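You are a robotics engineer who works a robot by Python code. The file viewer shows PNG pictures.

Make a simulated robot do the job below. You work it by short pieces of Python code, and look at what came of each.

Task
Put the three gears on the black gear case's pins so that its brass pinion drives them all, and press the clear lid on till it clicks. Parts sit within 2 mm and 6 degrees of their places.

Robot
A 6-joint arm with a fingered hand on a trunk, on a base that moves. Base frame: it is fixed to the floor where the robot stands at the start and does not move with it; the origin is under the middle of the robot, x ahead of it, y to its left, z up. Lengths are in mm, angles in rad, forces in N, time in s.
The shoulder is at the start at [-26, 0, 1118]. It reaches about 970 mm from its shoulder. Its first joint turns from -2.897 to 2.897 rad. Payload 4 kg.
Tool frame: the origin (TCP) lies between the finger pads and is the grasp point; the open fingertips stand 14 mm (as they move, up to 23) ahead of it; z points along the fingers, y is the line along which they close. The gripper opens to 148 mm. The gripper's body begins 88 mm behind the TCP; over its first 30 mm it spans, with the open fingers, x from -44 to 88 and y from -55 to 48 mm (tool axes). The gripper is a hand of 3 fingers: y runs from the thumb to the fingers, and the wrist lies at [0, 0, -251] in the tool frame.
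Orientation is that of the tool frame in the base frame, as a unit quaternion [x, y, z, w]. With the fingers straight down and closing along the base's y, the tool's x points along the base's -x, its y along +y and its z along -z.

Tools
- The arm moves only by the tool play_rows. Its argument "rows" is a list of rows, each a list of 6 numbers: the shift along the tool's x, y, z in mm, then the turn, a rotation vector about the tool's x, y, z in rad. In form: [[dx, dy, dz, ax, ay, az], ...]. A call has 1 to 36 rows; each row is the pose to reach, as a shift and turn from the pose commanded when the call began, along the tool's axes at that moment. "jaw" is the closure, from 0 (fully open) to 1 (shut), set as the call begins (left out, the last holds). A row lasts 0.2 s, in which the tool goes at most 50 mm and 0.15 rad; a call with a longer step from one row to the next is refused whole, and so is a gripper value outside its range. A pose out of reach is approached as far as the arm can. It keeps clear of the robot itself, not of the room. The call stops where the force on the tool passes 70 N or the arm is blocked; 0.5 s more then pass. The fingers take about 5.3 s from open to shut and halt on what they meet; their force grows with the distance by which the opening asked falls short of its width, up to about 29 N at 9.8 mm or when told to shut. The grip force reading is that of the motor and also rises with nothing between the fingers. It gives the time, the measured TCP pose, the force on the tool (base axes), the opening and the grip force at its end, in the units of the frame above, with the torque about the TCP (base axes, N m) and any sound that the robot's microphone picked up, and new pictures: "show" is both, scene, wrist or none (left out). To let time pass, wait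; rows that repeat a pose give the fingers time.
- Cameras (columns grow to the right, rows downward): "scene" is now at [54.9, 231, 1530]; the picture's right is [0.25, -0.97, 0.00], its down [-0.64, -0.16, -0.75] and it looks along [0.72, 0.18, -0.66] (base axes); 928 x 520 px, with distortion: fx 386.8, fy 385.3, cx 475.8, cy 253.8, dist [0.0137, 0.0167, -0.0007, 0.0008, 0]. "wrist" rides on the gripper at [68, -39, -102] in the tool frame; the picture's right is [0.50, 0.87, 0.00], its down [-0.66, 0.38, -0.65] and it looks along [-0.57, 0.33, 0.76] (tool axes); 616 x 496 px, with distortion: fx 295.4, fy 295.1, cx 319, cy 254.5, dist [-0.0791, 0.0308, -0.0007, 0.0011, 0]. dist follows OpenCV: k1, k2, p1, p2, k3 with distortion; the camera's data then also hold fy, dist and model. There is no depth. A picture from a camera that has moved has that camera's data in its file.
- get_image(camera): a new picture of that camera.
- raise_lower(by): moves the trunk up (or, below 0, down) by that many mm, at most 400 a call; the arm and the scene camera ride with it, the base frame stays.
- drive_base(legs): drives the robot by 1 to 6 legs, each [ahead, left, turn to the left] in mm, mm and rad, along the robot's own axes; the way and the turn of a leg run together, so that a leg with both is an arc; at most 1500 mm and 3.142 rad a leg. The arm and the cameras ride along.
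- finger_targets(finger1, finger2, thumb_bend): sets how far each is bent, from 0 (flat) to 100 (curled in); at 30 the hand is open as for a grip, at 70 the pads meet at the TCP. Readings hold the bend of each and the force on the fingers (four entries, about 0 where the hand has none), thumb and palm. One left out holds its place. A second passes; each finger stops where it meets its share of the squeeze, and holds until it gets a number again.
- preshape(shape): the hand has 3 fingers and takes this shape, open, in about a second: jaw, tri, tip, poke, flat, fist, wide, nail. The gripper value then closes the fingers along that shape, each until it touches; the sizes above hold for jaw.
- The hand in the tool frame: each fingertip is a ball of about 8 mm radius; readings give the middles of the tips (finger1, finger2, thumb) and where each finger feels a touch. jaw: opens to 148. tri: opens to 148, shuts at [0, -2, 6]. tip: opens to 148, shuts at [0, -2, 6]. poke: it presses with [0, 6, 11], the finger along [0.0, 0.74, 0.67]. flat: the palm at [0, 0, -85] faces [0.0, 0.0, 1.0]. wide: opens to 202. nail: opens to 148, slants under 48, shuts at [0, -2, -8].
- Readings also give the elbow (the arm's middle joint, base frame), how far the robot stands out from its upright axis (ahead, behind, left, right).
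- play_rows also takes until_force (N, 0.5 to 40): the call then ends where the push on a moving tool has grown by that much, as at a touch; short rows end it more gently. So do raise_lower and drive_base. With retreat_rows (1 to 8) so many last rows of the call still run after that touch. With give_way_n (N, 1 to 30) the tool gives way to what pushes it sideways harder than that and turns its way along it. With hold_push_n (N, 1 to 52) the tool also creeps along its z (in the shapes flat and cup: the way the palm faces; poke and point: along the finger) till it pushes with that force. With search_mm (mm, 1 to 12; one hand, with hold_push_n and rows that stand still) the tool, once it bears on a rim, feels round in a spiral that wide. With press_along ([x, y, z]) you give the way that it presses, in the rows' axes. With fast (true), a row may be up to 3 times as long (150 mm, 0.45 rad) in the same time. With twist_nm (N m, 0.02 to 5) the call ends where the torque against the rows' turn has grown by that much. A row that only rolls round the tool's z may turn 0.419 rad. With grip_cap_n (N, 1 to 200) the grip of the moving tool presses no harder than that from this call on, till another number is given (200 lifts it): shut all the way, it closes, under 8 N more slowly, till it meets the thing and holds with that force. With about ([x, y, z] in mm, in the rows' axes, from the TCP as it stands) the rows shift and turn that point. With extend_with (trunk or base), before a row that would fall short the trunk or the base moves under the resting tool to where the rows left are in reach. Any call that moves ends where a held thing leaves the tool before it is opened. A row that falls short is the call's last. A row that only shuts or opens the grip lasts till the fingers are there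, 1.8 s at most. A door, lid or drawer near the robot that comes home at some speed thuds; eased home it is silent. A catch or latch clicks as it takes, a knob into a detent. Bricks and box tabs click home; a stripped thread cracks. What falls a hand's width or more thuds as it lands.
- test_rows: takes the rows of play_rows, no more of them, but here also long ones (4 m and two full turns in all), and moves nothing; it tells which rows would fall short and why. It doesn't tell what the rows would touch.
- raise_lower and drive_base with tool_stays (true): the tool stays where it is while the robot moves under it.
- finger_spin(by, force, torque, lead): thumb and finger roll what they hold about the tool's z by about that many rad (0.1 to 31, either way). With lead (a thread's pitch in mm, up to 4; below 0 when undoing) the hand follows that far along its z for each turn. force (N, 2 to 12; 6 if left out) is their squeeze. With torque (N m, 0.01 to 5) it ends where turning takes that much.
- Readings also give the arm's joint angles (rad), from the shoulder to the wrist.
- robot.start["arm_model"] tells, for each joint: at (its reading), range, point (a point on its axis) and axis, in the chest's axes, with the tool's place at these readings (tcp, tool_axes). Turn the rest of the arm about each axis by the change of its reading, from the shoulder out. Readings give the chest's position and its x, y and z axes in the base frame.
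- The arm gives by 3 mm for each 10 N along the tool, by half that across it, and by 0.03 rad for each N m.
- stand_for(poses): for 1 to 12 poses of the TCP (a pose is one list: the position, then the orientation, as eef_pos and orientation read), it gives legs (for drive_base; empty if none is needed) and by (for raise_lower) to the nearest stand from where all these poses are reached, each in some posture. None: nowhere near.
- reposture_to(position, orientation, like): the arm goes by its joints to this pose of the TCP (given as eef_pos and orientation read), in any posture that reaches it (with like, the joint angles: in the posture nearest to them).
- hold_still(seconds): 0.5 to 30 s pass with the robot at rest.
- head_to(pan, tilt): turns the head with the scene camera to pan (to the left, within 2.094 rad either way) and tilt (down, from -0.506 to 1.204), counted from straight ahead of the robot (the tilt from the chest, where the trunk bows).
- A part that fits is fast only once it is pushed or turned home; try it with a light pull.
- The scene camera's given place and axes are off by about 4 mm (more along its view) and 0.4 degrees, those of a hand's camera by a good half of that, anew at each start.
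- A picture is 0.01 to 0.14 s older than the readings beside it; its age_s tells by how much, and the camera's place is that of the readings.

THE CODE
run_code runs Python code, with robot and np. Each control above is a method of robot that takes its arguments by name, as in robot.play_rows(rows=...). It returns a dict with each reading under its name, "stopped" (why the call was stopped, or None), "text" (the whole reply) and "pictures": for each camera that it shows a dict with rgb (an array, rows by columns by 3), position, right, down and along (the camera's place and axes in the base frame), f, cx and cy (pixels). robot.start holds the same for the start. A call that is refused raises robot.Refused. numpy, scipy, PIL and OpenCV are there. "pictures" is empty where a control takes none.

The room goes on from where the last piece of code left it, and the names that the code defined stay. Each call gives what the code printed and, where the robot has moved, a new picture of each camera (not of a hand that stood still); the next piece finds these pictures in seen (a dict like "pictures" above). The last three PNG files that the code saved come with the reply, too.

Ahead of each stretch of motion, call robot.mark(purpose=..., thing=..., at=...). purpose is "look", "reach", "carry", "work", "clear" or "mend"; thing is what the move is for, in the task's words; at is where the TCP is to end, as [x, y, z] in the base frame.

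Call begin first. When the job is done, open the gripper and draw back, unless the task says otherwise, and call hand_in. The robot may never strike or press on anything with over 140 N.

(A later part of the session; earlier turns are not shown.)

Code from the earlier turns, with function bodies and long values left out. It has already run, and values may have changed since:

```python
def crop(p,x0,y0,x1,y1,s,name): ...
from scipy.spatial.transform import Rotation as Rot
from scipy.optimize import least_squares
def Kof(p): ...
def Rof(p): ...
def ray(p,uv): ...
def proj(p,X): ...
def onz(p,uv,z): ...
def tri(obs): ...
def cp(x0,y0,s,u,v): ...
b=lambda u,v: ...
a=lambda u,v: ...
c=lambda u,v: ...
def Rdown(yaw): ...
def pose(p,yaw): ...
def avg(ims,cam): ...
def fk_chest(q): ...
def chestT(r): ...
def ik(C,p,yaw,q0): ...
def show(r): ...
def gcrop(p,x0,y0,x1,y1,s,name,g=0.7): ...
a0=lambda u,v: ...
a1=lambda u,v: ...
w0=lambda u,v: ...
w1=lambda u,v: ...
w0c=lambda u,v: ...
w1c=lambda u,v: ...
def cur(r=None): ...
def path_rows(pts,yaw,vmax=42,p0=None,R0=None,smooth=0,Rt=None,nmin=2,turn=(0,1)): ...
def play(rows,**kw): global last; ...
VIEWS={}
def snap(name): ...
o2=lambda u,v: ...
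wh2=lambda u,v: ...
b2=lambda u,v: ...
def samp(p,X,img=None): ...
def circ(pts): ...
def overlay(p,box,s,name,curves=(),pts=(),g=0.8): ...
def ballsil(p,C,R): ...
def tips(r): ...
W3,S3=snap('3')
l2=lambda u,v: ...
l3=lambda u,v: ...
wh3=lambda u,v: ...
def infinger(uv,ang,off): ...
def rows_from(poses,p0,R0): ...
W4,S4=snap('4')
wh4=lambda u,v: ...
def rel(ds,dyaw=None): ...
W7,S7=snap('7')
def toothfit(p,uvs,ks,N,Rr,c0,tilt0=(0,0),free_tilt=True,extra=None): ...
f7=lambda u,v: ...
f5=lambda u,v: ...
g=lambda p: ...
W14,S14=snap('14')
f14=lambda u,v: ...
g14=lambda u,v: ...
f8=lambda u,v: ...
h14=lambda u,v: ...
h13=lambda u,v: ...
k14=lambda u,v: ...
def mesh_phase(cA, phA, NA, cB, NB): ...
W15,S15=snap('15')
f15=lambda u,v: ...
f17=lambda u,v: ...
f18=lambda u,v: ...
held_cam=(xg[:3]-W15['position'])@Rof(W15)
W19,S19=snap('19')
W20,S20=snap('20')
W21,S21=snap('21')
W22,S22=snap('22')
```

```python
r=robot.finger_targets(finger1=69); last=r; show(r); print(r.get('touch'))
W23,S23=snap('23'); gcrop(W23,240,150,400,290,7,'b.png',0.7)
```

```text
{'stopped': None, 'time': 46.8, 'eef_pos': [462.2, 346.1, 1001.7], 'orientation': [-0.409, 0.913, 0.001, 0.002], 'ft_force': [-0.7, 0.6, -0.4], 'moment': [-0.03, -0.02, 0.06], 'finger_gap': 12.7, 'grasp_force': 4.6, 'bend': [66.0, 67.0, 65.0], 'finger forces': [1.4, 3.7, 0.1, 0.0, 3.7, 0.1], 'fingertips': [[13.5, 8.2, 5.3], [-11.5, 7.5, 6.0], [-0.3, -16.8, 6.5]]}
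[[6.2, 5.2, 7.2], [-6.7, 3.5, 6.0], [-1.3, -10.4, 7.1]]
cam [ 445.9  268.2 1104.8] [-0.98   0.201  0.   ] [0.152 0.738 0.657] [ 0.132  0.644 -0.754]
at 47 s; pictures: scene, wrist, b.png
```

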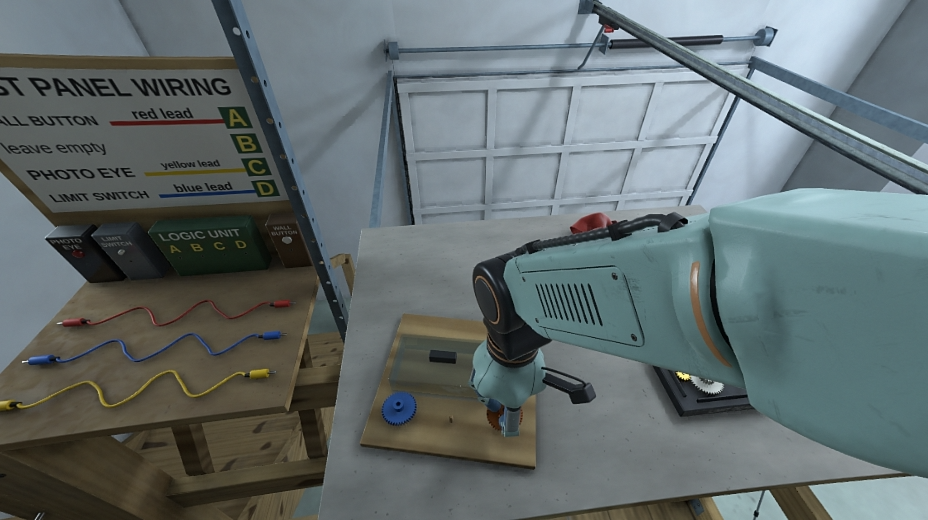

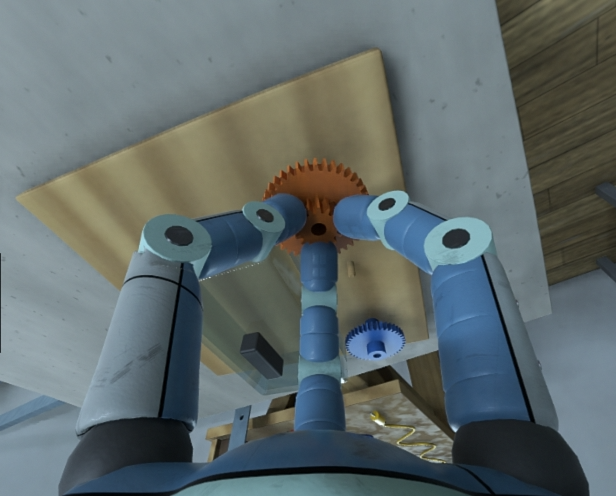

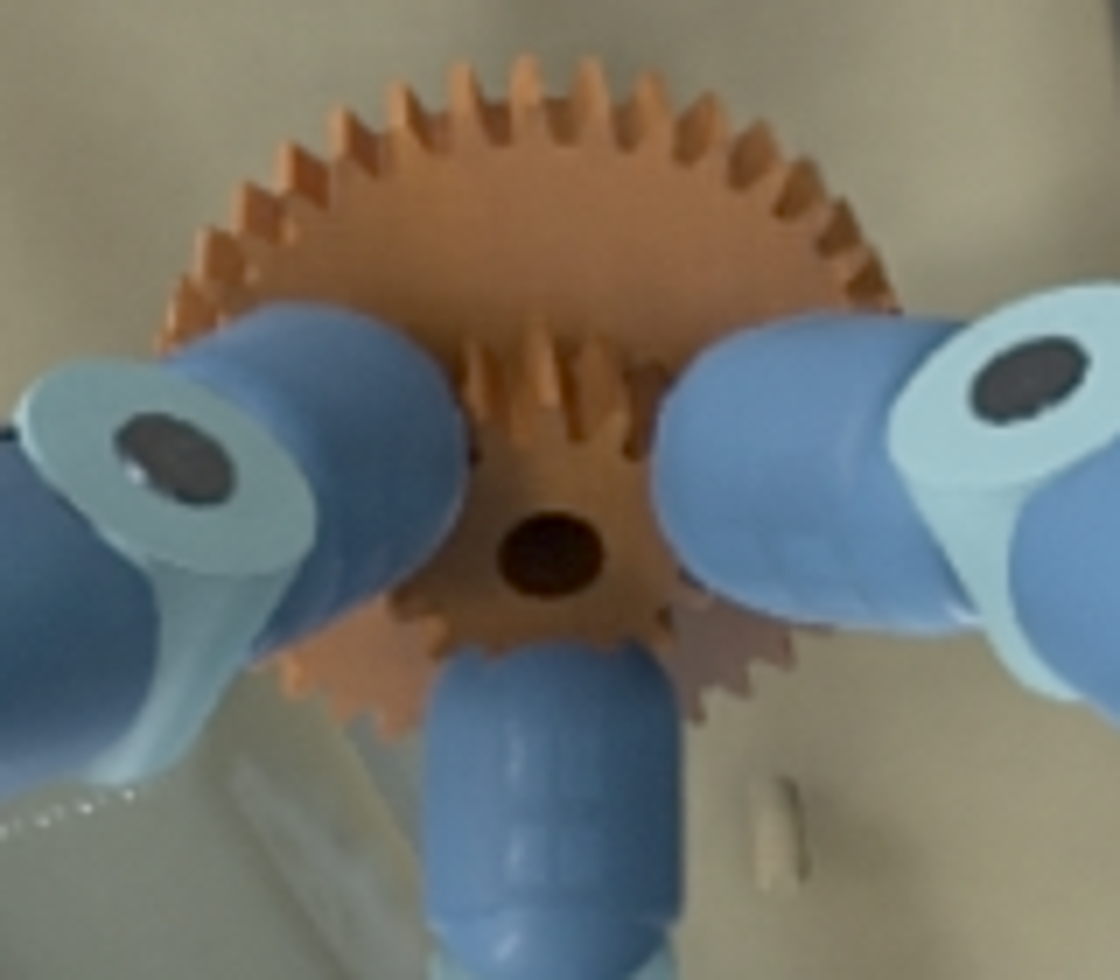

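```python
def gearfit(p,pts,c0,N=40,Rr=26.25,extra=(),free_tilt=True,quiet=False):
    # pts: (uv,k,h) tooth tips at height h relative to the wheel's top face
    uvs=np.array([q[0] for q in pts]);ks=np.array([q[1] for q in pts]);hs=np.array([q[2] for q in pts],float);best=None
    for sg in (1,-1):
        X0=onz(p,uvs[0],c0[2]+hs[0]); a0_=np.arctan2(X0[1]-c0[1],X0[0]-c0[0])-sg*ks[0]*2*np.pi/N
        def f(x):
            Rm=Rot.from_rotvec([x[4],x[5],0]) if free_tilt else Rot.identity()
            an=x[3]+sg*ks*2*np.pi/N; X=x[:3]+Rm.apply(np.c_[Rr*np.cos(an),Rr*np.sin(an),hs])
            e=(proj(p,X)-uvs).ravel()
            for uv,h,w in extra: e=np.r_[e,w*(proj(p,x[:3]+Rm.apply([0,0,h]))[0]-uv)]
            return np.r_[e,1e-3*x[4:]]
        s=least_squares(f,np.r_[c0,a0_,0,0])
        if np.hypot(*s.x[4:])<1.3 and (best is None or s.cost<best.cost): best=s
    x=best.x; rms=np.sqrt(np.mean(best.fun**2))
    if not quiet: print('centre',x[:3],'phase deg',round(np.degrees(x[3])%(360/N),2),'tilt deg',np.degrees(x[4:]),'rms px',round(rms,3))
    return x,rms
def autofit(p,fc,near,hn,groups,c0,extra):
    import itertools
    base=[(fc(*q),i,hn) for i,q in enumerate(near)]
    x,_=gearfit(p,base,c0,extra=extra,quiet=True)
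    Rm=Rot.from_rotvec([x[4],x[5],0])
    def tip(k,sg,h): an=x[3]+sg*k*2*np.pi/40; return proj(p,x[:3]+Rm.apply([26.25*np.cos(an),26.25*np.sin(an),h]))[0]
    sg=min((1,-1),key=lambda s:np.linalg.norm(tip(len(near)-1,s,hn)-base[-1][0]))
    k0=[min(range(40),key=lambda k:np.linalg.norm(tip(k,sg,0)-fc(*g[0]))) for g in groups]
    res=[]
    for dk in itertools.product((-1,0,1),repeat=len(groups)):
        pts=base+[(fc(*q),k+d+i,0) for g,k,d in zip(groups,k0,dk) for i,q in enumerate(g)]
        try: res.append((gearfit(p,pts,c0,extra=extra,quiet=True)[1],pts))
        except Exception: pass
    pts=min(res,key=lambda t:t[0])[1]
    return gearfit(p,pts,c0,extra=extra)[0],pts
n23=[(178,277),(203,228),(241,183),(286,141),(338,106),(396,81),(459,62),(524,54),(591,58),(655,71),(715,92),(769,120),(815,157),(849,197)]
for hn in (-5.5,-6,-6.5):
    xo,pts_o=autofit(W23,f7,n23,hn,[[(792,668),(748,697),(701,722)],[(391,741),(336,722),(287,698)]],[463,346,988],[(f7(551,555),10,3)])
```

```text
centre [462.538 343.791 988.594] phase deg 6.91 tilt deg [-0.226 -4.511] rms px 0.518
centre [462.59  344.077 988.308] phase deg 6.91 tilt deg [-0.322 -4.491] rms px 0.379
centre [462.643 344.372 988.01 ] phase deg 6.9 tilt deg [-0.391 -4.474] rms px 0.264
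at 47 s; pictures: none, as the robot has not moved
```

```python
Ms=[];Rs=[]
for k,v in VIEWS.items():
    if k[0]=='W' and 'r' in v:
        p,R=cur(v['r']); Ms.append(R.inv().apply(v['position']-p)); Rs.append((R.inv()*Rot.from_matrix(Rof(v))).as_quat())
MP=np.mean(Ms,0); MR=Rot.from_quat(Rs).mean(); print(MP,np.std(Ms,0))
def toolpose(W):
    R=Rot.from_matrix(Rof(W))*MR.inv(); return W['position']-R.apply(MP),R
def plan_gear(W,x,target,phase,dyaw0=0):
    p,R=toolpose(W); Rl=Rot.from_rotvec([x[4],x[5],0]).inv()
    d=(phase-np.degrees(x[3])-dyaw0+4.5)%9-4.5+dyaw0
    D=Rot.from_euler('z',d,degrees=True)*Rl
    pt=np.array(target)+D.apply(p-x[:3]); print('turn deg',d,'tcp',p,'->',pt); return p,R,pt,D*R
P1=np.array([620.0,36.5]);P2=np.array([642.6,10.4]);P3=np.array([643.6,-24.4])
ph2=mesh_phase(P1,10.87,16,P2,40); print(ph2)
p,R,pt,Rt=plan_gear(W23,xo,[*P2,1000],ph2)
rows=path_rows([[485,305,1030],[pt[0]-12,pt[1]+22,1032],pt],0,vmax=36,smooth=30,p0=p,R0=R,Rt=Rt)
print(robot.test_rows(rows=rows)['text'])
robot.mark(purpose='carry',thing='orange gear',at=pt.tolist())
r=play(rows)
W24,S24=snap('24'); gcrop(W24,240,150,400,290,7,'a.png',0.7); gcrop(W24,200,20,460,220,5,'b.png',0.7); gcrop(S24,660,320,780,420,8,'c.png',0.7)
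```

```text
[  68.991  -40.712 -102.028] [0.739 1.359 0.946]
3.397021630086428
turn deg -3.5016953720409703 tcp [ 461.43   347.253 1003.133] -> [ 642.741   13.175 1015.19 ]
every row is in reach
fingertips at the last pose, as now bent (base frame): [[629.0, 10.0, 1012.0], [648.0, 27.0, 1010.0], [655.0, 2.0, 1009.0]]
{'stopped': None, 'time': 50.2, 'eef_pos': [643.8, 13.8, 1014.6], 'orientation': [-0.381, 0.924, 0.02, -0.032], 'ft_force': [-0.3, 0.1, -0.2], 'moment': [-0.03, 0.01, 0.01], 'finger_gap': 12.7, 'grasp_force': 4.1, 'bend': [66.0, 67.0, 65.0], 'finger forces': [1.5, 3.7, 0.0, 0.0, 3.9, 0.0], 'fingertips': [[13.5, 8.2, 5.3], [-13.5, 5.9, 5.0], [-0.3, -16.8, 6.5]]}
['touch: [[6.9, 5.0, 6.8], [-6.9, 2.6, 7.0], [-1.0, -10.5, 7.1]]', "joints allow a turn about the tool's z of: [5.411, -0.349]"]
cam [ 630.7  -65.4 1117.1] [-0.962  0.262  0.074] [0.246 0.722 0.646] [ 0.116  0.64  -0.759]
at 50 s; pictures: scene, wrist, a.png, b.png, c.png
```

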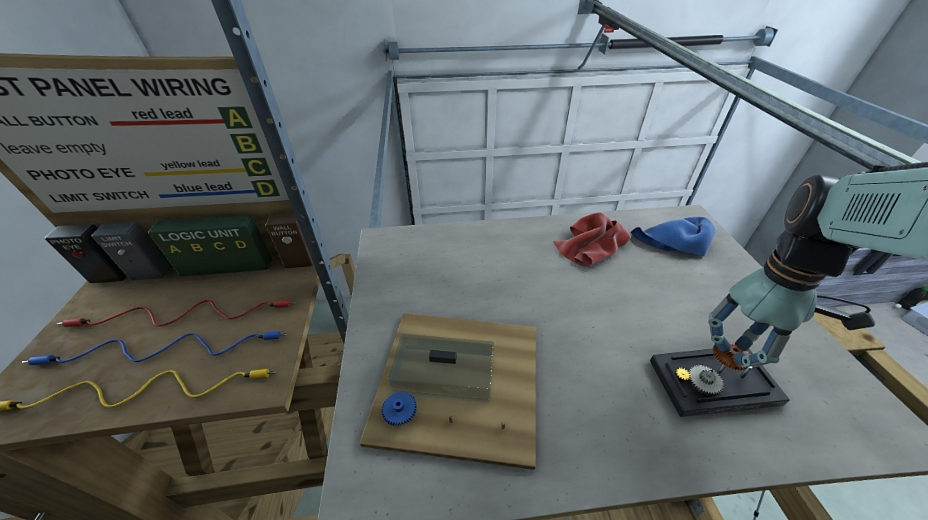

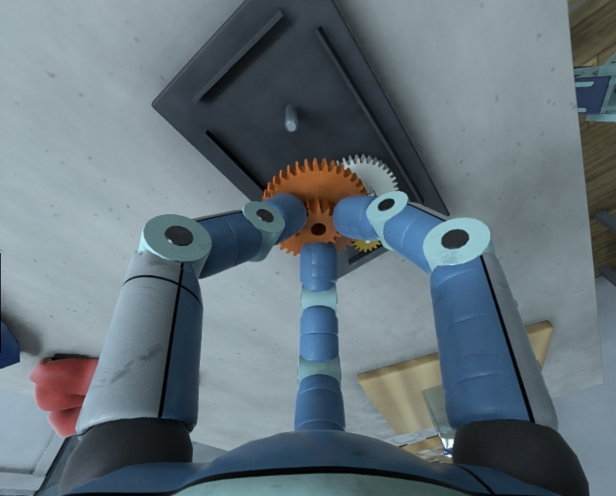

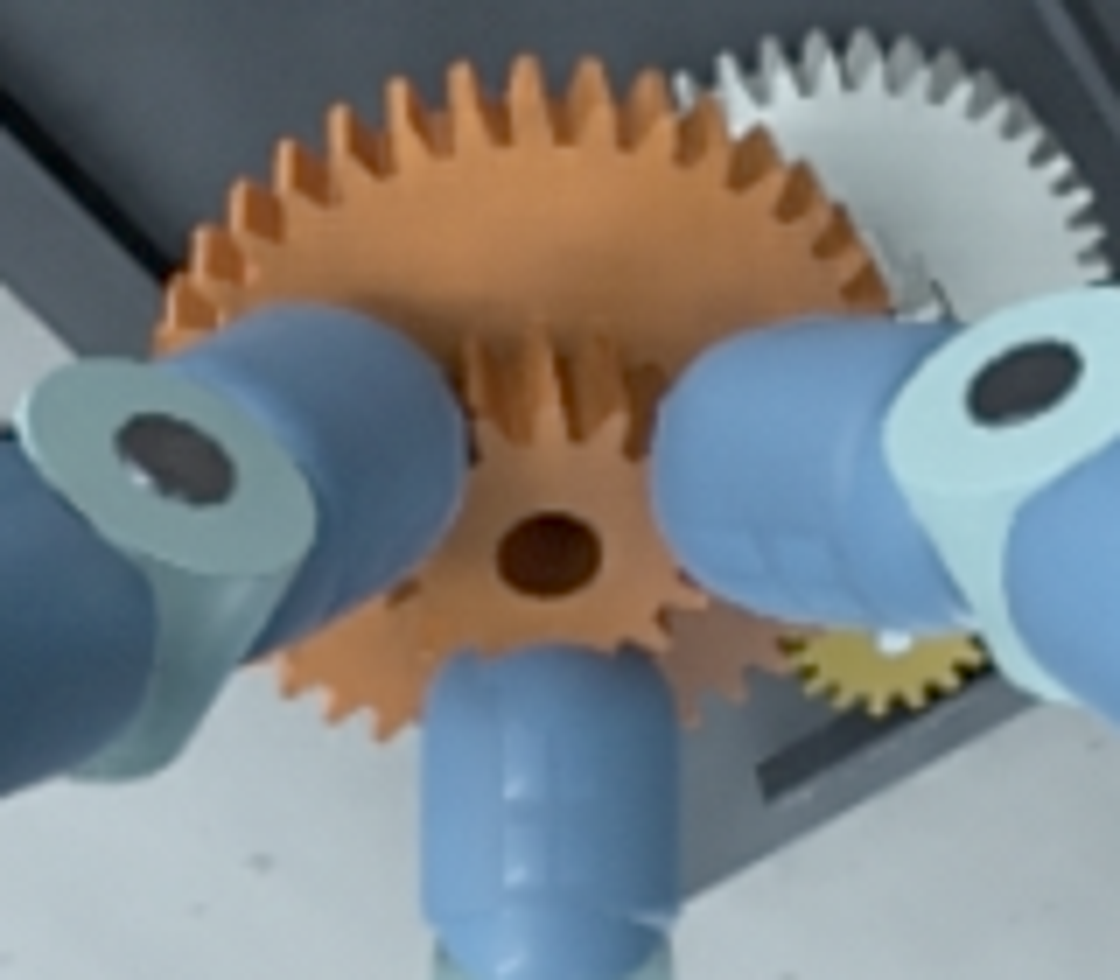

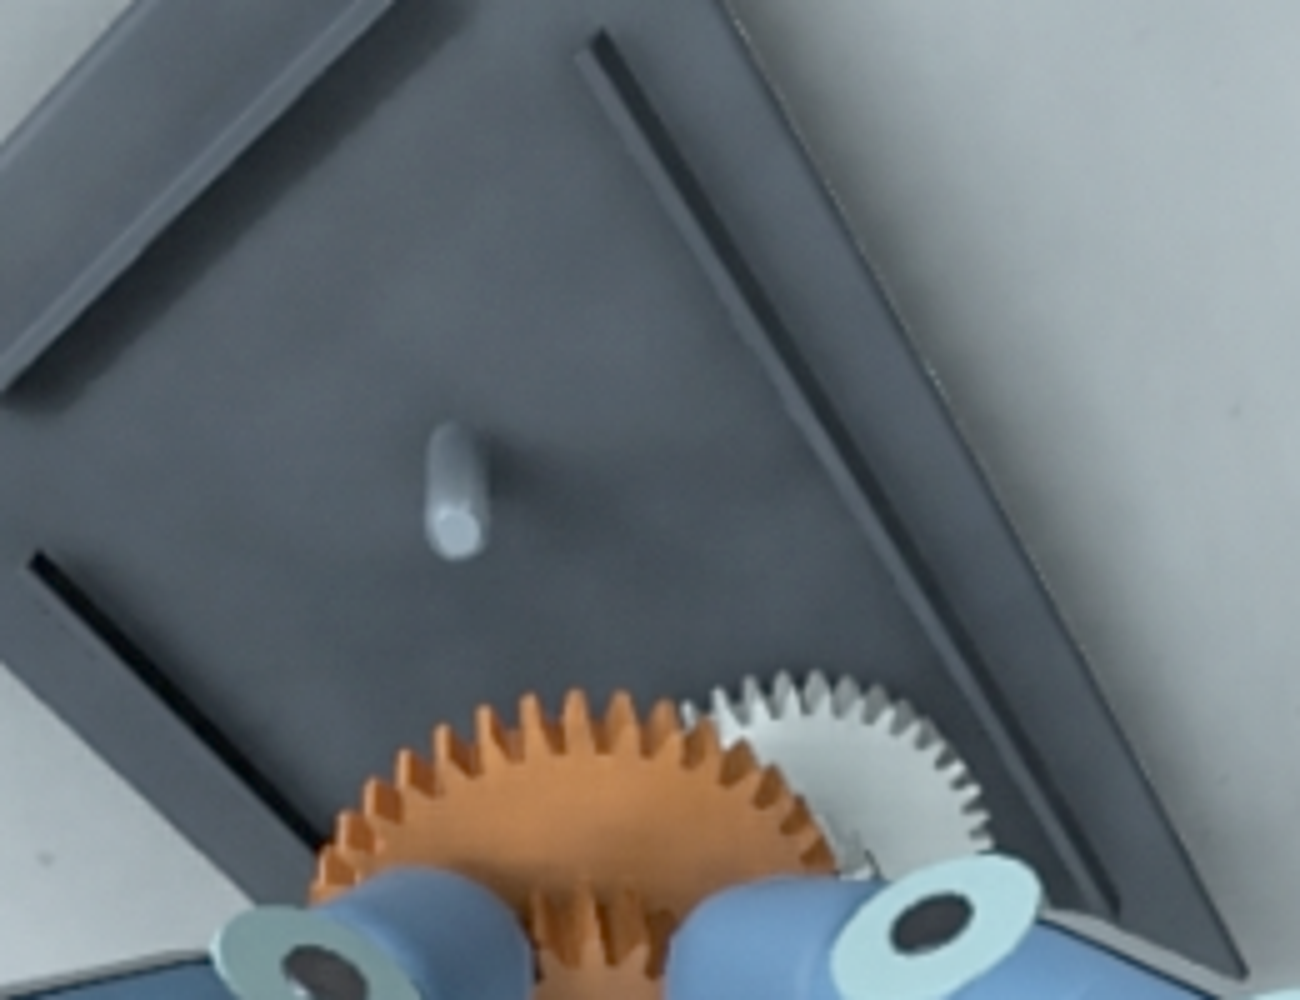

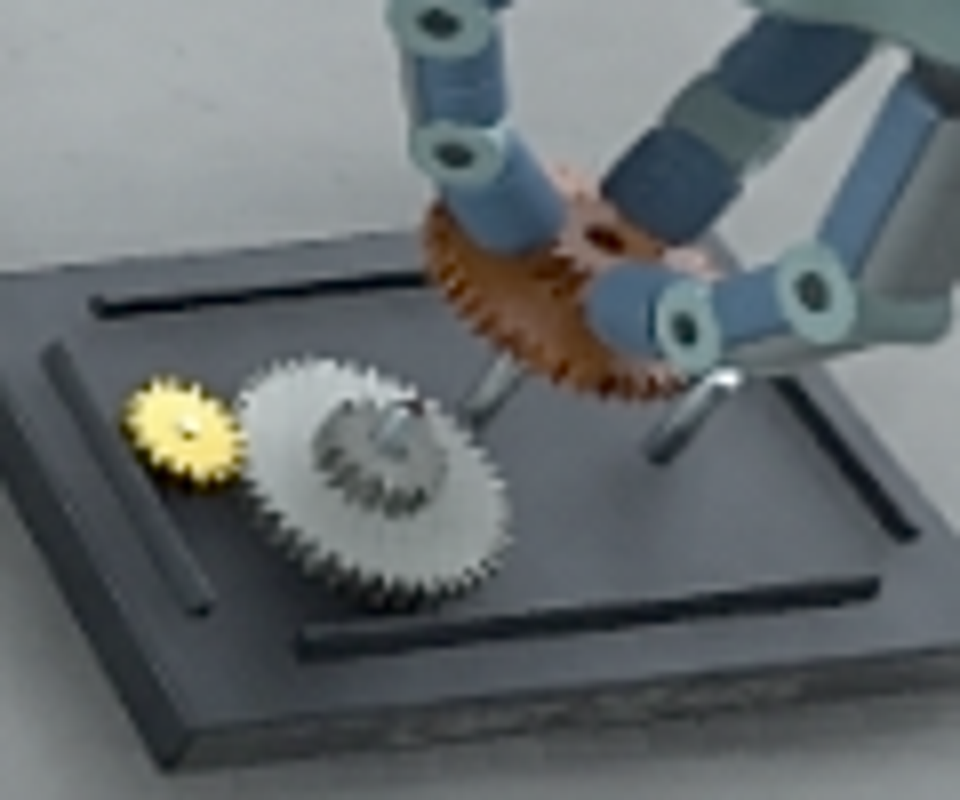

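```python
f24=lambda u,v:cp(200,20,5,u,v)
n24=[(173,275),(200,226),(238,180),(284,139),(337,104),(395,78),(459,61),(525,53),(591,57),(655,70),(714,93),(764,126),(808,161),(842,204)]
xo,_=autofit(W24,f7,n24,-6.7,[[(788,672),(741,701),(692,727)],[(381,742),(329,723),(281,695)]],[643,11,1000],[(f7(549,555),10,3)])
print('p3',onz(W24,f24(458,533),975.5),'ref',onz(W14,k14(157,406),975.5),'p2 ref',onz(W14,k14(833,518),975.5),'p1 ref',onz(W14,h14(188,449),975.5))
print('shaft',onz(W24,f7(893,641),955.3),'ref',onz(W14,h14(873,414),955.3))
print('rib',onz(W24,f24(603,28),945),'ref',onz(W15,f15(331,476),945)+[1.1,-0.35,0])
print('cornerL',onz(W24,f24(1247,977),945),'ref',onz(W14,(361.5,49.5),945))
w24=[(728,85),(773,68),(819,59),(868,58),(914,63),(957,78),(996,99),(1032,126),(1062,157),(1086,193),(1104,236)]
xw2=toothfit(W24,[f7(*q) for q in w24],range(len(w24)),40,26.25,[620,37,953],free_tilt=False)
Q=np.array([onz(W24,f7(*q),953.3) for q in w24]); s=least_squares(lambda c:np.linalg.norm(Q[:,:2]-c,axis=1)-26.25,[620,37]); print('white',s.x)
```

```text
centre [643.801  10.562 999.542] phase deg 2.49 tilt deg [ 0.046 -0.964] rms px 0.239
p3 [644.102 -25.428 975.5  ] ref [643.822 -24.138 975.5  ] p2 ref [643.011  10.448 975.5  ] p1 ref [620.1    36.668 975.5  ]
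shaft [619.827  70.112 955.3  ] ref [619.158  71.428 955.3  ]
rib [619.142 -57.498 945.   ] ref [620.34  -57.059 945.   ]
cornerL [557.369  73.995 945.   ] ref [556.424  75.798 945.   ]
centre [620.698  34.231 954.06 ] phase deg 6.96 tilt deg [0. 0.] rms px 0.384
white [620.419  34.682]
at 50 s; pictures: none, as the robot has not moved
```

```python
def relR(ds,rots=None):
    p,R=cur(); ds=np.array(ds,float); rv=np.zeros((len(ds),3)) if rots is None else np.broadcast_to(np.array(rots,float),(len(ds),3))
    return np.c_[R.inv().apply(ds),R.inv().apply(np.array(rv))].tolist()
robot.mark(purpose='carry',thing='orange gear',at=[643.2,12.3,976])
r=play(relR([[-0.5,-1.5,-z] for z in (2,4,6,8,10,12,14,17,21,25,28,30,32,34,36,38,40,42)],np.radians([0,0.5,0.8])),until_force=3.0)
W25,S25=snap('25'); gcrop(W25,240,150,400,290,7,'a.png',0.7); gcrop(S25,660,320,780,420,8,'c.png',0.7)
```

```text
{'stopped': "stopped in row 18: the force on the tool changed by as much as was asked; the commanded pose now lies on the row's line, as far along as the tool got", 'time': 54.5, 'eef_pos': [644.7, 11.9, 976.9], 'orientation': [-0.388, 0.921, 0.02, -0.038], 'ft_force': [-1.3, 0.5, 0.4], 'moment': [0.0, 0.0, -0.02], 'finger_gap': 12.1, 'grasp_force': 4.6, 'bend': [66.0, 67.0, 65.0], 'finger forces': [2.3, 3.4, 0.1, 0.1, 4.2, 0.1], 'fingertips': [[13.5, 7.2, 6.1], [-13.5, 5.9, 5.0], [-0.3, -16.8, 6.5]]}
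['touch: [[6.2, 3.5, 6.7], [-7.5, 3.1, 7.2], [-1.4, -10.7, 6.8]]', "joints allow a turn about the tool's z of: [5.411, -0.349]", "stopped in row 18: the force on the tool changed by as much as was asked; the commanded pose now lies on the row's line, as far along as the tool got"]
cam [ 632.1  -65.4 1080. ] [-0.965  0.248  0.086] [0.244 0.728 0.64 ] [ 0.096  0.639 -0.763]
at 55 s; pictures: scene, wrist, a.png, c.png
```

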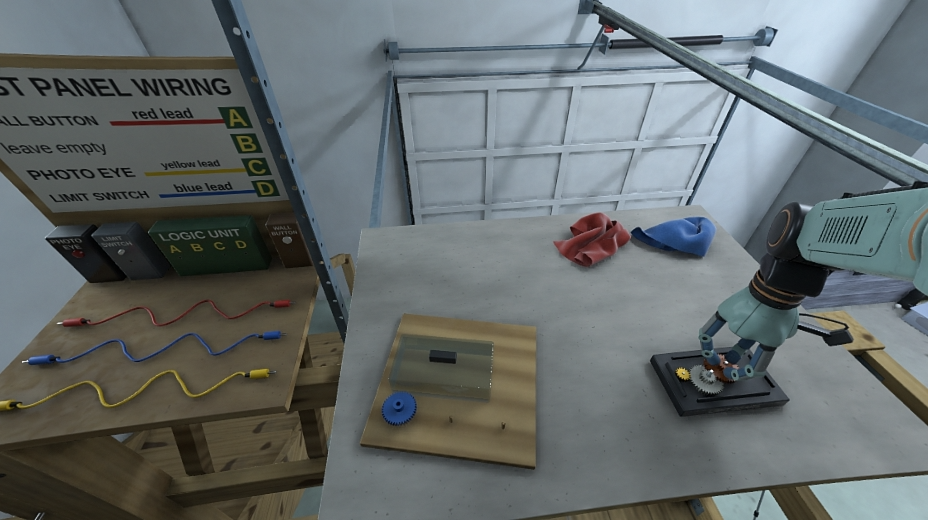

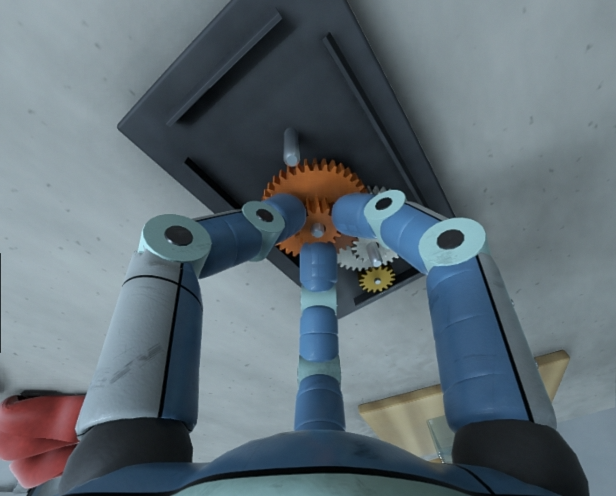

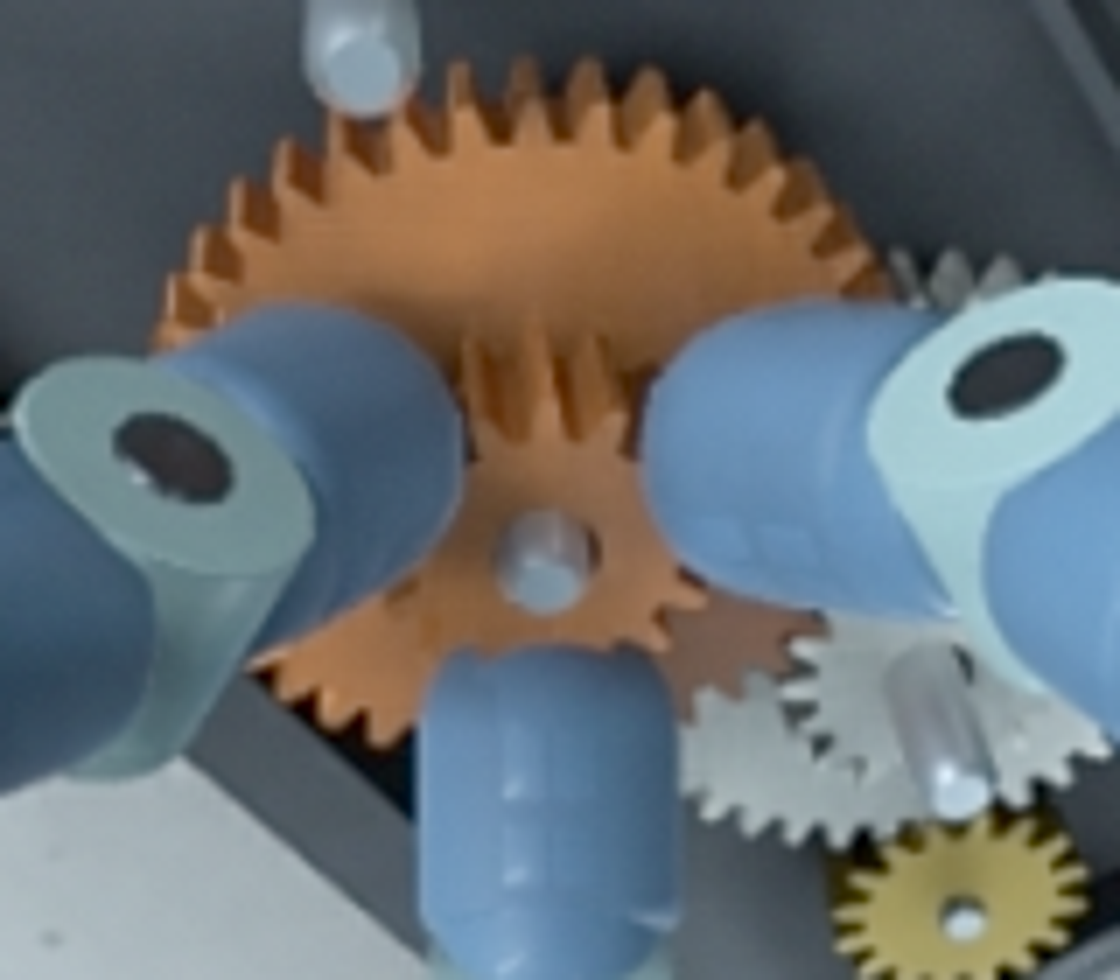

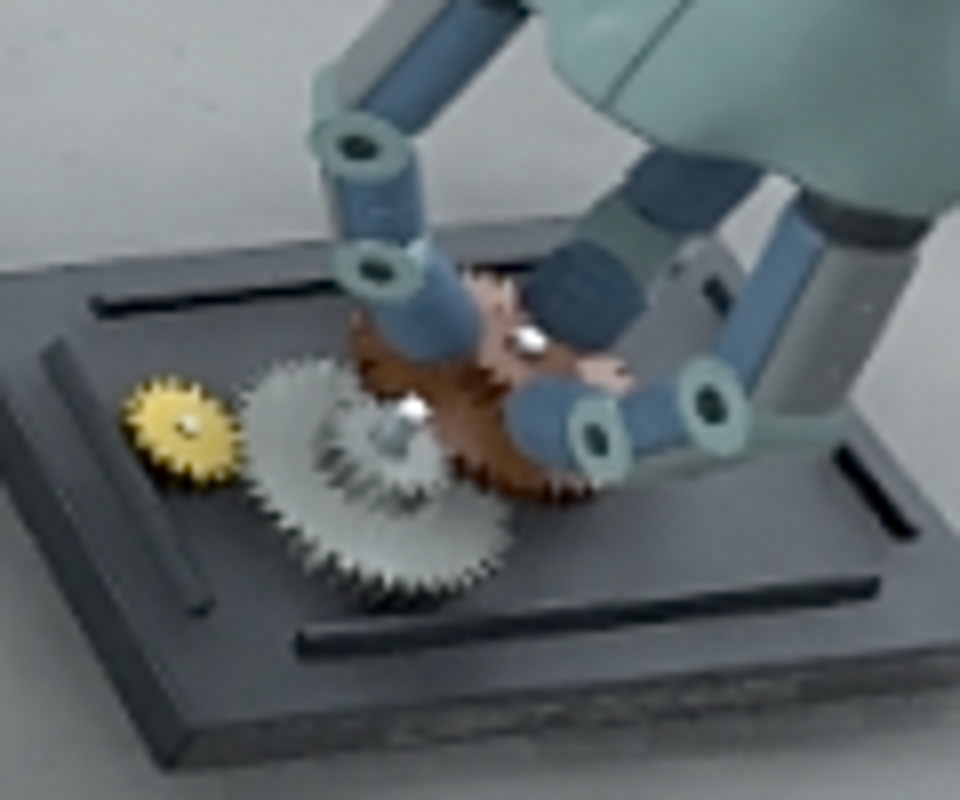

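```python
robot.mark(purpose='clear',thing='orange gear',at=[644,12,1020])
r=play([[0]*6],jaw=0.79)
r=play(path_rows([[644.5,12,1020]],0.79,vmax=18,turn=(0.3,1)))
W26,S26=snap('26'); gcrop(W26,240,100,420,260,6,'a.png',0.7); gcrop(S26,660,320,780,420,8,'c.png',0.7)
```

```text
{'stopped': None, 'time': 55.8, 'eef_pos': [644.9, 11.8, 976.6], 'orientation': [-0.388, 0.921, 0.02, -0.038], 'ft_force': [0.2, 0.6, -0.8], 'moment': [0.02, 0.0, -0.01], 'finger_gap': 32.7, 'grasp_force': 0.0, 'bend': [61.0, 61.0, 61.0], 'finger forces': [0.0, 0.0, 0.1, 0.1, 0.0, 0.0], 'fingertips': [[21.1, 12.1, 5.8], [-21.4, 12.1, 6.6], [0.0, -24.2, 5.3]]}
['mean force: [0.01, 0.2, 0.78]', "joints allow a turn about the tool's z of: [5.411, -0.349]"]
{'stopped': None, 'time': 57.0, 'eef_pos': [643.8, 12.4, 1020.8], 'orientation': [-0.385, 0.923, 0.002, 0.0], 'ft_force': [-0.2, -0.1, 0.5], 'moment': [0.01, 0.01, 0.05], 'finger_gap': 31.7, 'grasp_force': 0.2, 'bend': [61.0, 61.0, 61.0], 'finger forces': [0.0, 0.0, 0.0, 0.1, 0.1, 0.0], 'fingertips': [[21.1, 12.1, 5.8], [-21.4, 12.1, 6.6], [-0.5, -23.8, 5.6]]}
["joints allow a turn about the tool's z of: [5.411, -0.349]"]
cam [ 622.4  -66.7 1122.9] [-0.967  0.255  0.003] [0.194 0.729 0.657] [ 0.165  0.635 -0.754]
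at 57 s; pictures: scene, wrist, a.png, c.png
```

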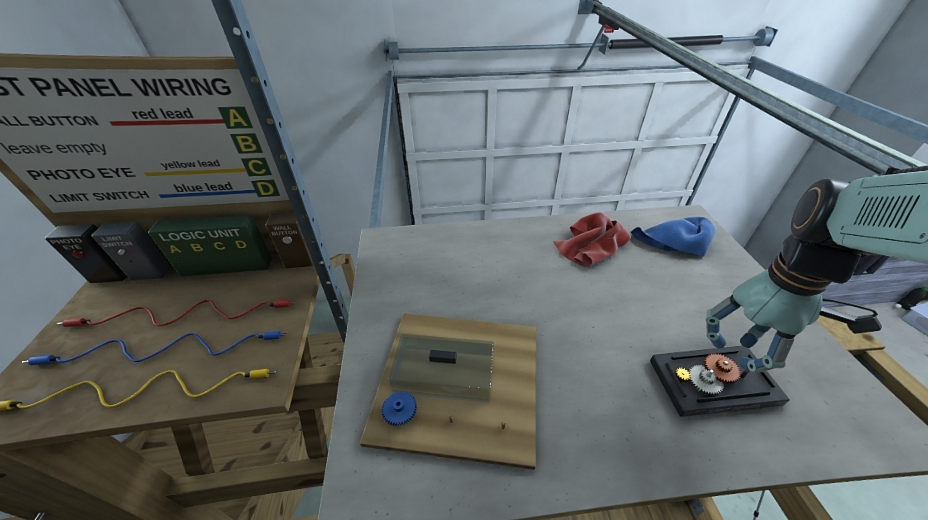

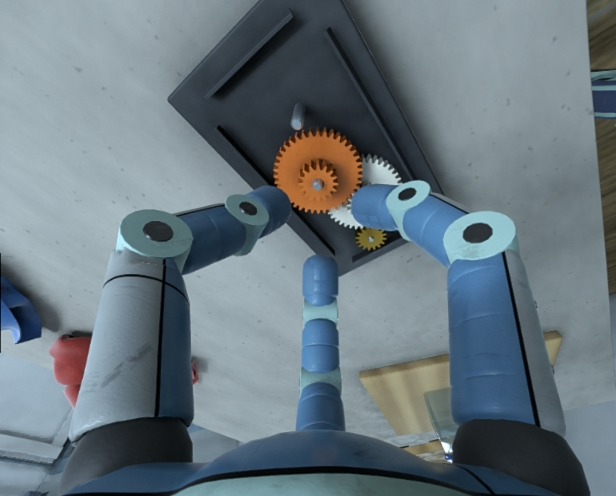

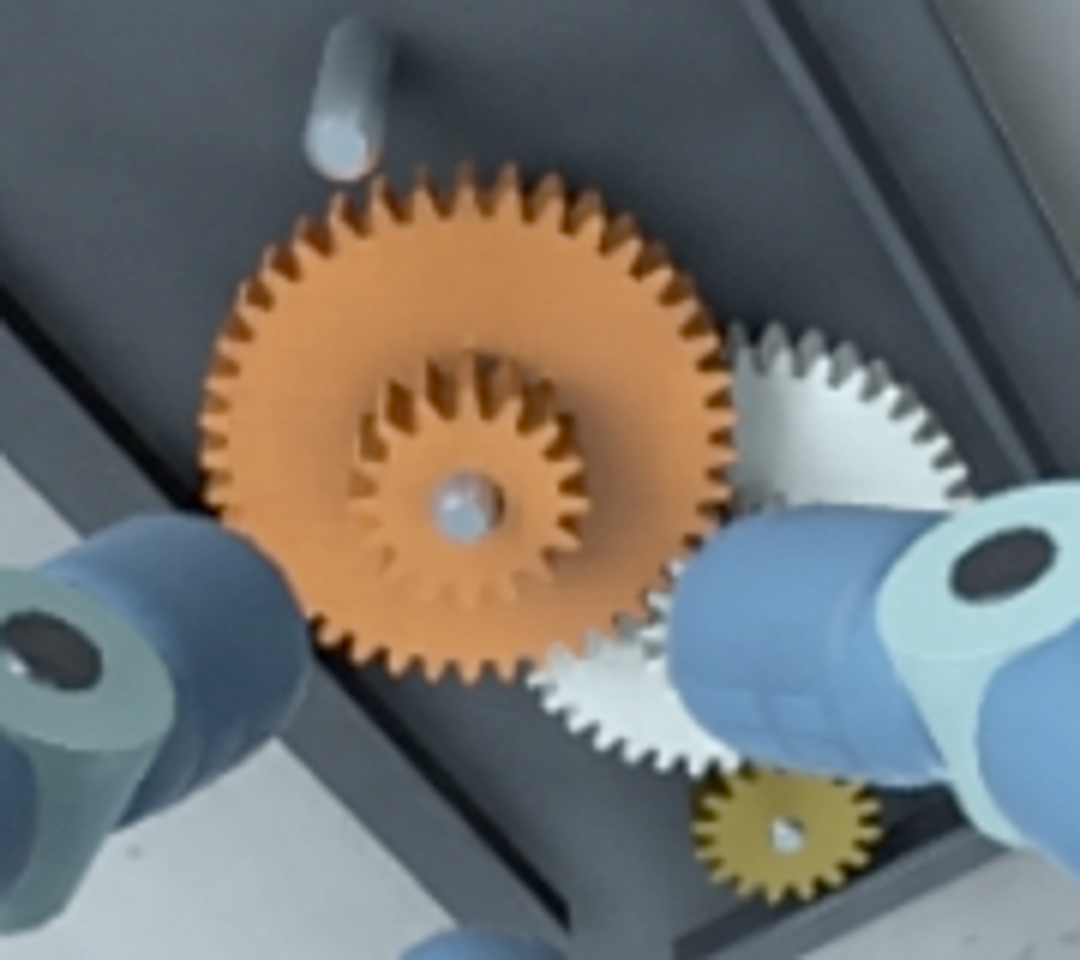

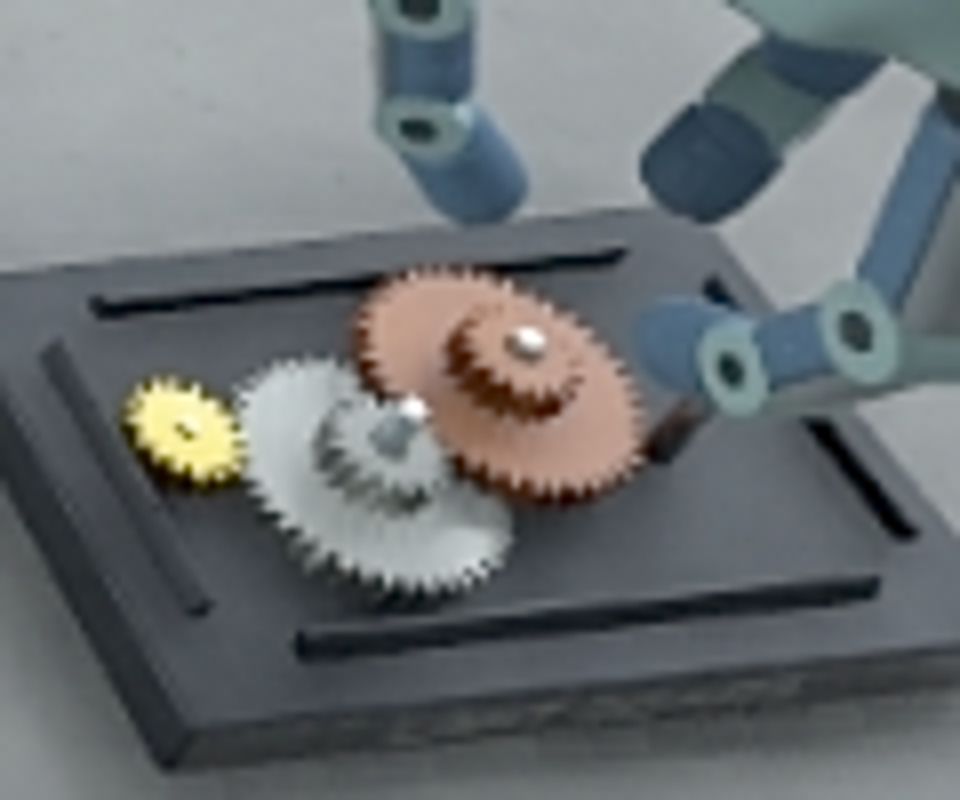

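```python
f26=lambda u,v:cp(240,100,6,u,v)
t26=[(298,238),(336,214),(377,200),(420,190),(465,186),(510,190),(554,199),(596,216),(634,238),(666,267),(694,299),(715,335),(728,373),(736,413),(736,452),(731,490),(719,527)]
t26b=[(575,655),(541,669),(507,680),(471,684),(434,682),(396,676),(359,663),(325,646)]
for k0 in (21,22,23): xo2=toothfit(W26,[f26(*q) for q in t26+t26b],list(range(17))+list(range(k0,k0+8)),40,26.25,[643,10,961])
s26=[(358,459),(379,422),(417,395),(465,386),(514,394),(556,421),(582,458),(591,502),(582,545),(555,580),(515,603),(470,610),(425,602),(386,580),(358,543),(349,501)]
Q=np.array([onz(W26,f26(*q),971.5) for q in s26]); c_,R_,_=circ(Q); an=np.arctan2(*(Q[:,:2]-c_).T[::-1]); pho=np.degrees(np.angle(np.exp(16j*an).sum()))/16%22.5; print(c_,R_,pho)
print('p2',onz(W26,f26(464,516),975.5),'p3',onz(W26,f26(341,150),975.5),'shaft',onz(W26,f26(786,837),955.3))
robot.mark(purpose='reach',thing='blue gear',at=[442.7,503.8,963])
r=play(path_rows([[445,497,1024],[442.3,503.8,985]],0.66,vmax=47,smooth=25),jaw=0.61)
W27,S27=snap('27'); gcrop(W27,240,140,400,280,7,'a.png',0.7)
```

```text
centre [642.832   9.407 961.218] phase deg 3.56 tilt deg [ 0.97  -1.186] rms px 0.345
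centre [642.018  12.124 956.594] phase deg 7.62 tilt deg [6.221 3.611] rms px 1.199
centre [640.886  13.234 955.846] phase deg 3.31 tilt deg [ 9.528 11.869] rms px 2.362
[642.633   9.303] 11.530663924688232 8.04603743822036
p2 [642.958   8.417 975.5  ] p3 [644.033 -25.875 975.5  ] shaft [619.415  69.83  955.3  ]
{'stopped': None, 'time': 60.9, 'eef_pos': [444.0, 503.5, 984.5], 'orientation': [-0.323, 0.946, -0.001, 0.001], 'ft_force': [-0.6, -0.6, 0.5], 'moment': [-0.01, -0.01, -0.01], 'finger_gap': 57.3, 'grasp_force': 0.2, 'bend': [54.0, 55.0, 54.0], 'finger forces': [0.0, 0.0, 0.0, 0.0, 0.0, 0.0], 'fingertips': [[31.9, 17.7, 6.2], [-32.1, 18.7, 6.2], [0.1, -37.4, 6.1]]}
["joints allow a turn about the tool's z of: [4.189, -1.745]"]
cam [ 412.5  429.5 1087. ] [-0.925  0.379 -0.001] [0.287 0.701 0.652] [ 0.248  0.604 -0.758]
at 61 s; pictures: scene, wrist, a.png
```

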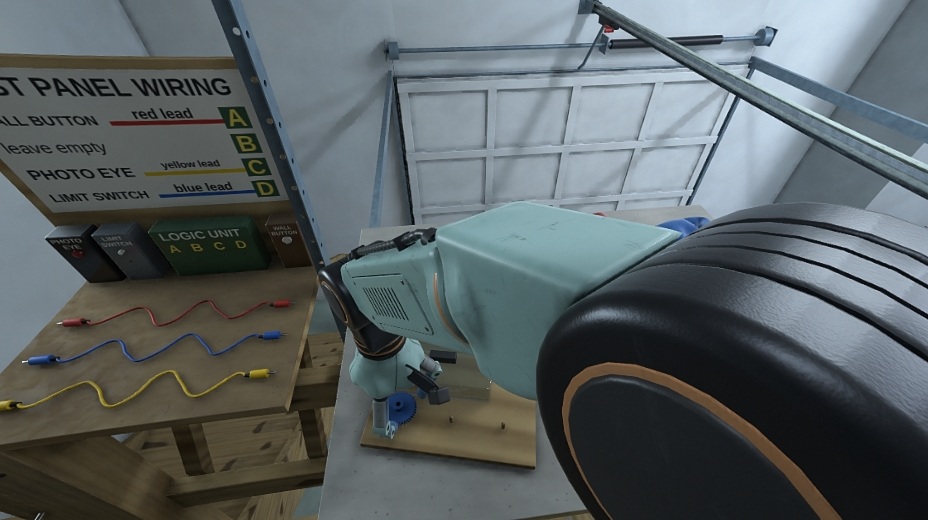

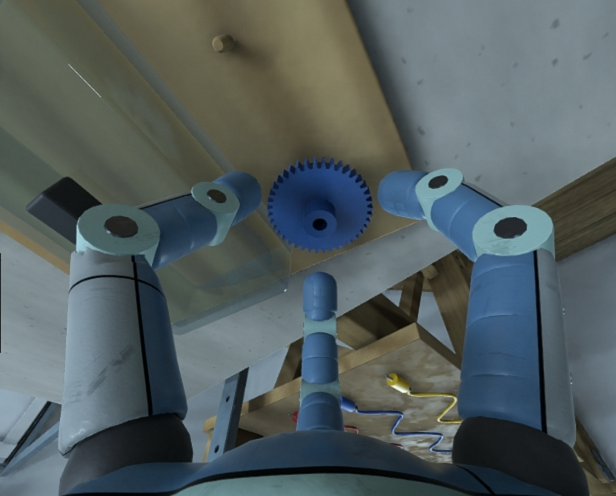

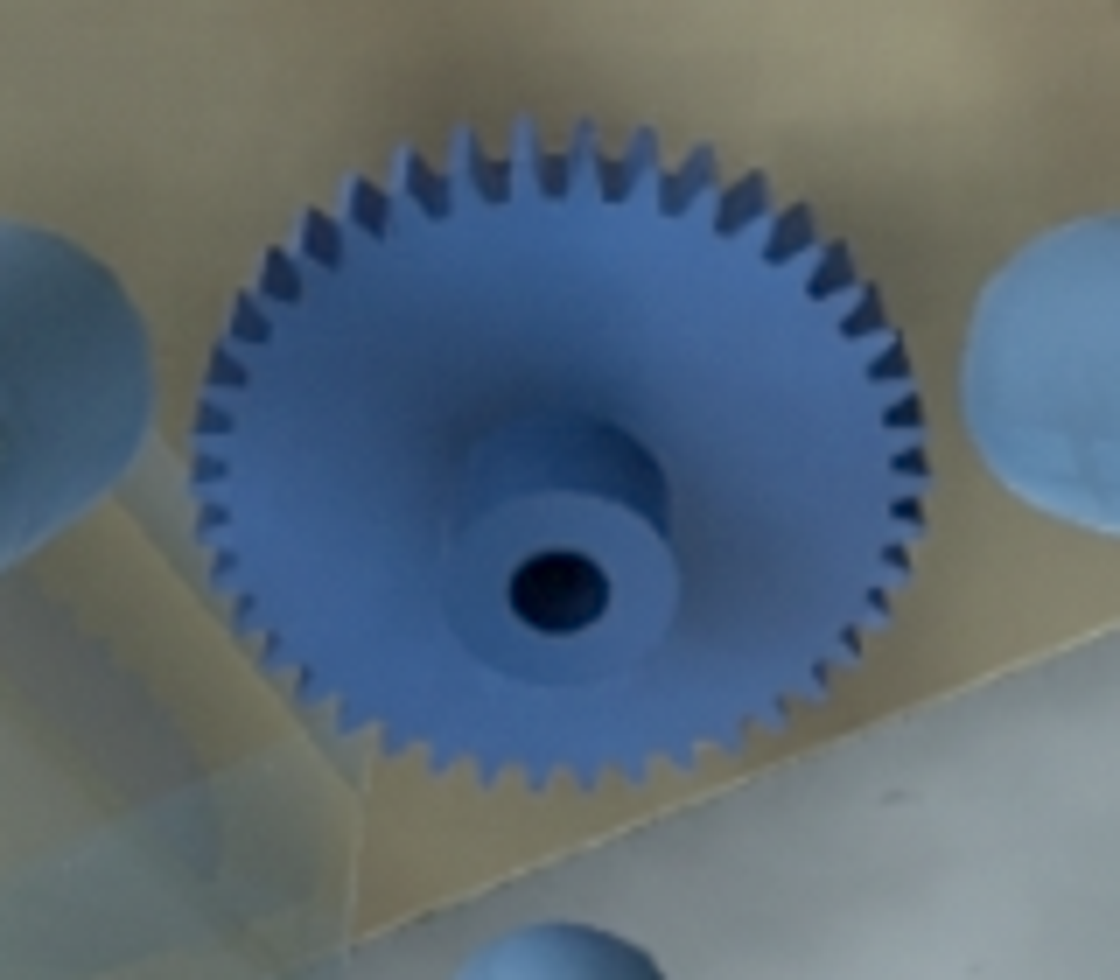

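```python
n27=[(307,207),(352,171),(406,144),(463,124),(524,116),(586,116),(647,124),(707,142),(761,169),(806,202),(843,240)]
xb_,pts_b=autofit(W27,f18,n27,-6.7,[[(928,434),(931,483),(926,532),(912,580),(890,623),(860,662),(825,699),(784,730),(739,754),(691,773),(640,787),(588,793),(537,793),(485,788),(434,774),(386,755),(340,732),(300,700),(264,666),(235,627),(212,583),(197,538),(191,490)]],[443,504,961],[])
for z in (969,970,971,972,973): print(onz(W27,f18(559,592),z))
print('tool',toolpose(W27)[0],last['eef_pos'],'held',W27['position']+Rof(W27)@held_cam)
print('lid corner',onz(W27,f18(360,797),979),onz(W27,(176,335),979),tri([(W27,f18(360,797)),(W4,(349,345))]), tri([(W27,(176,335)),(W3,l3(985,660))]))
print('lid near edge',onz(W27,f18(110,495),979),onz(W27,(70,65),979))
```

```text
centre [442.617 503.377 962.111] phase deg 0.99 tilt deg [1.079 0.101] rms px 0.182
[443.524 505.597 969.   ]
[443.261 504.952 970.   ]
[442.998 504.308 971.   ]
[442.735 503.663 972.   ]
[442.472 503.018 973.   ]
tool [442.228 503.684 984.824] [444.0, 503.5, 984.5] held [443.312 501.625 971.439]
lid corner [460.03  509.802 979.   ] [560.38  544.414 979.   ] (array([466.351, 518.05 , 968.537]), [1.57, 1.57]) (array([ 527.115,  516.123, 1003.146]), [2.12, 2.12])
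lid near edge [463.646 481.961 979.   ] [491.598 410.744 979.   ]
at 61 s; pictures: none, as the robot has not moved
```

```python
def boxedges(c,yaw,hx,hy,z0,z1,Rm=None):
    Rm=Rot.from_euler('z',yaw) if Rm is None else Rm
    c=np.r_[c,0][:3]
    C=lambda z:c+Rm.apply([[hx,hy,z],[-hx,hy,z],[-hx,-hy,z],[hx,-hy,z],[hx,hy,z]])
    A,B=C(z0),C(z1); L=lambda a,b:np.linspace(a,b,12)
    return [L(A[i],A[i+1]) for i in range(4)]+[L(B[i],B[i+1]) for i in range(4)]+[L(A[i],B[i]) for i in range(4)]
E=boxedges([534.5,457.5],np.radians(7.8),44.5,81,937,978)
overlay(W27,(0,0,330,350),3,'a.png',E); gcrop(W27,0,0,330,350,3,'b.png',0.7); gcrop(W7,80,115,360,370,4,'c.png',0.7)
```

```text
at 61 s; pictures: a.png, b.png, c.png
```

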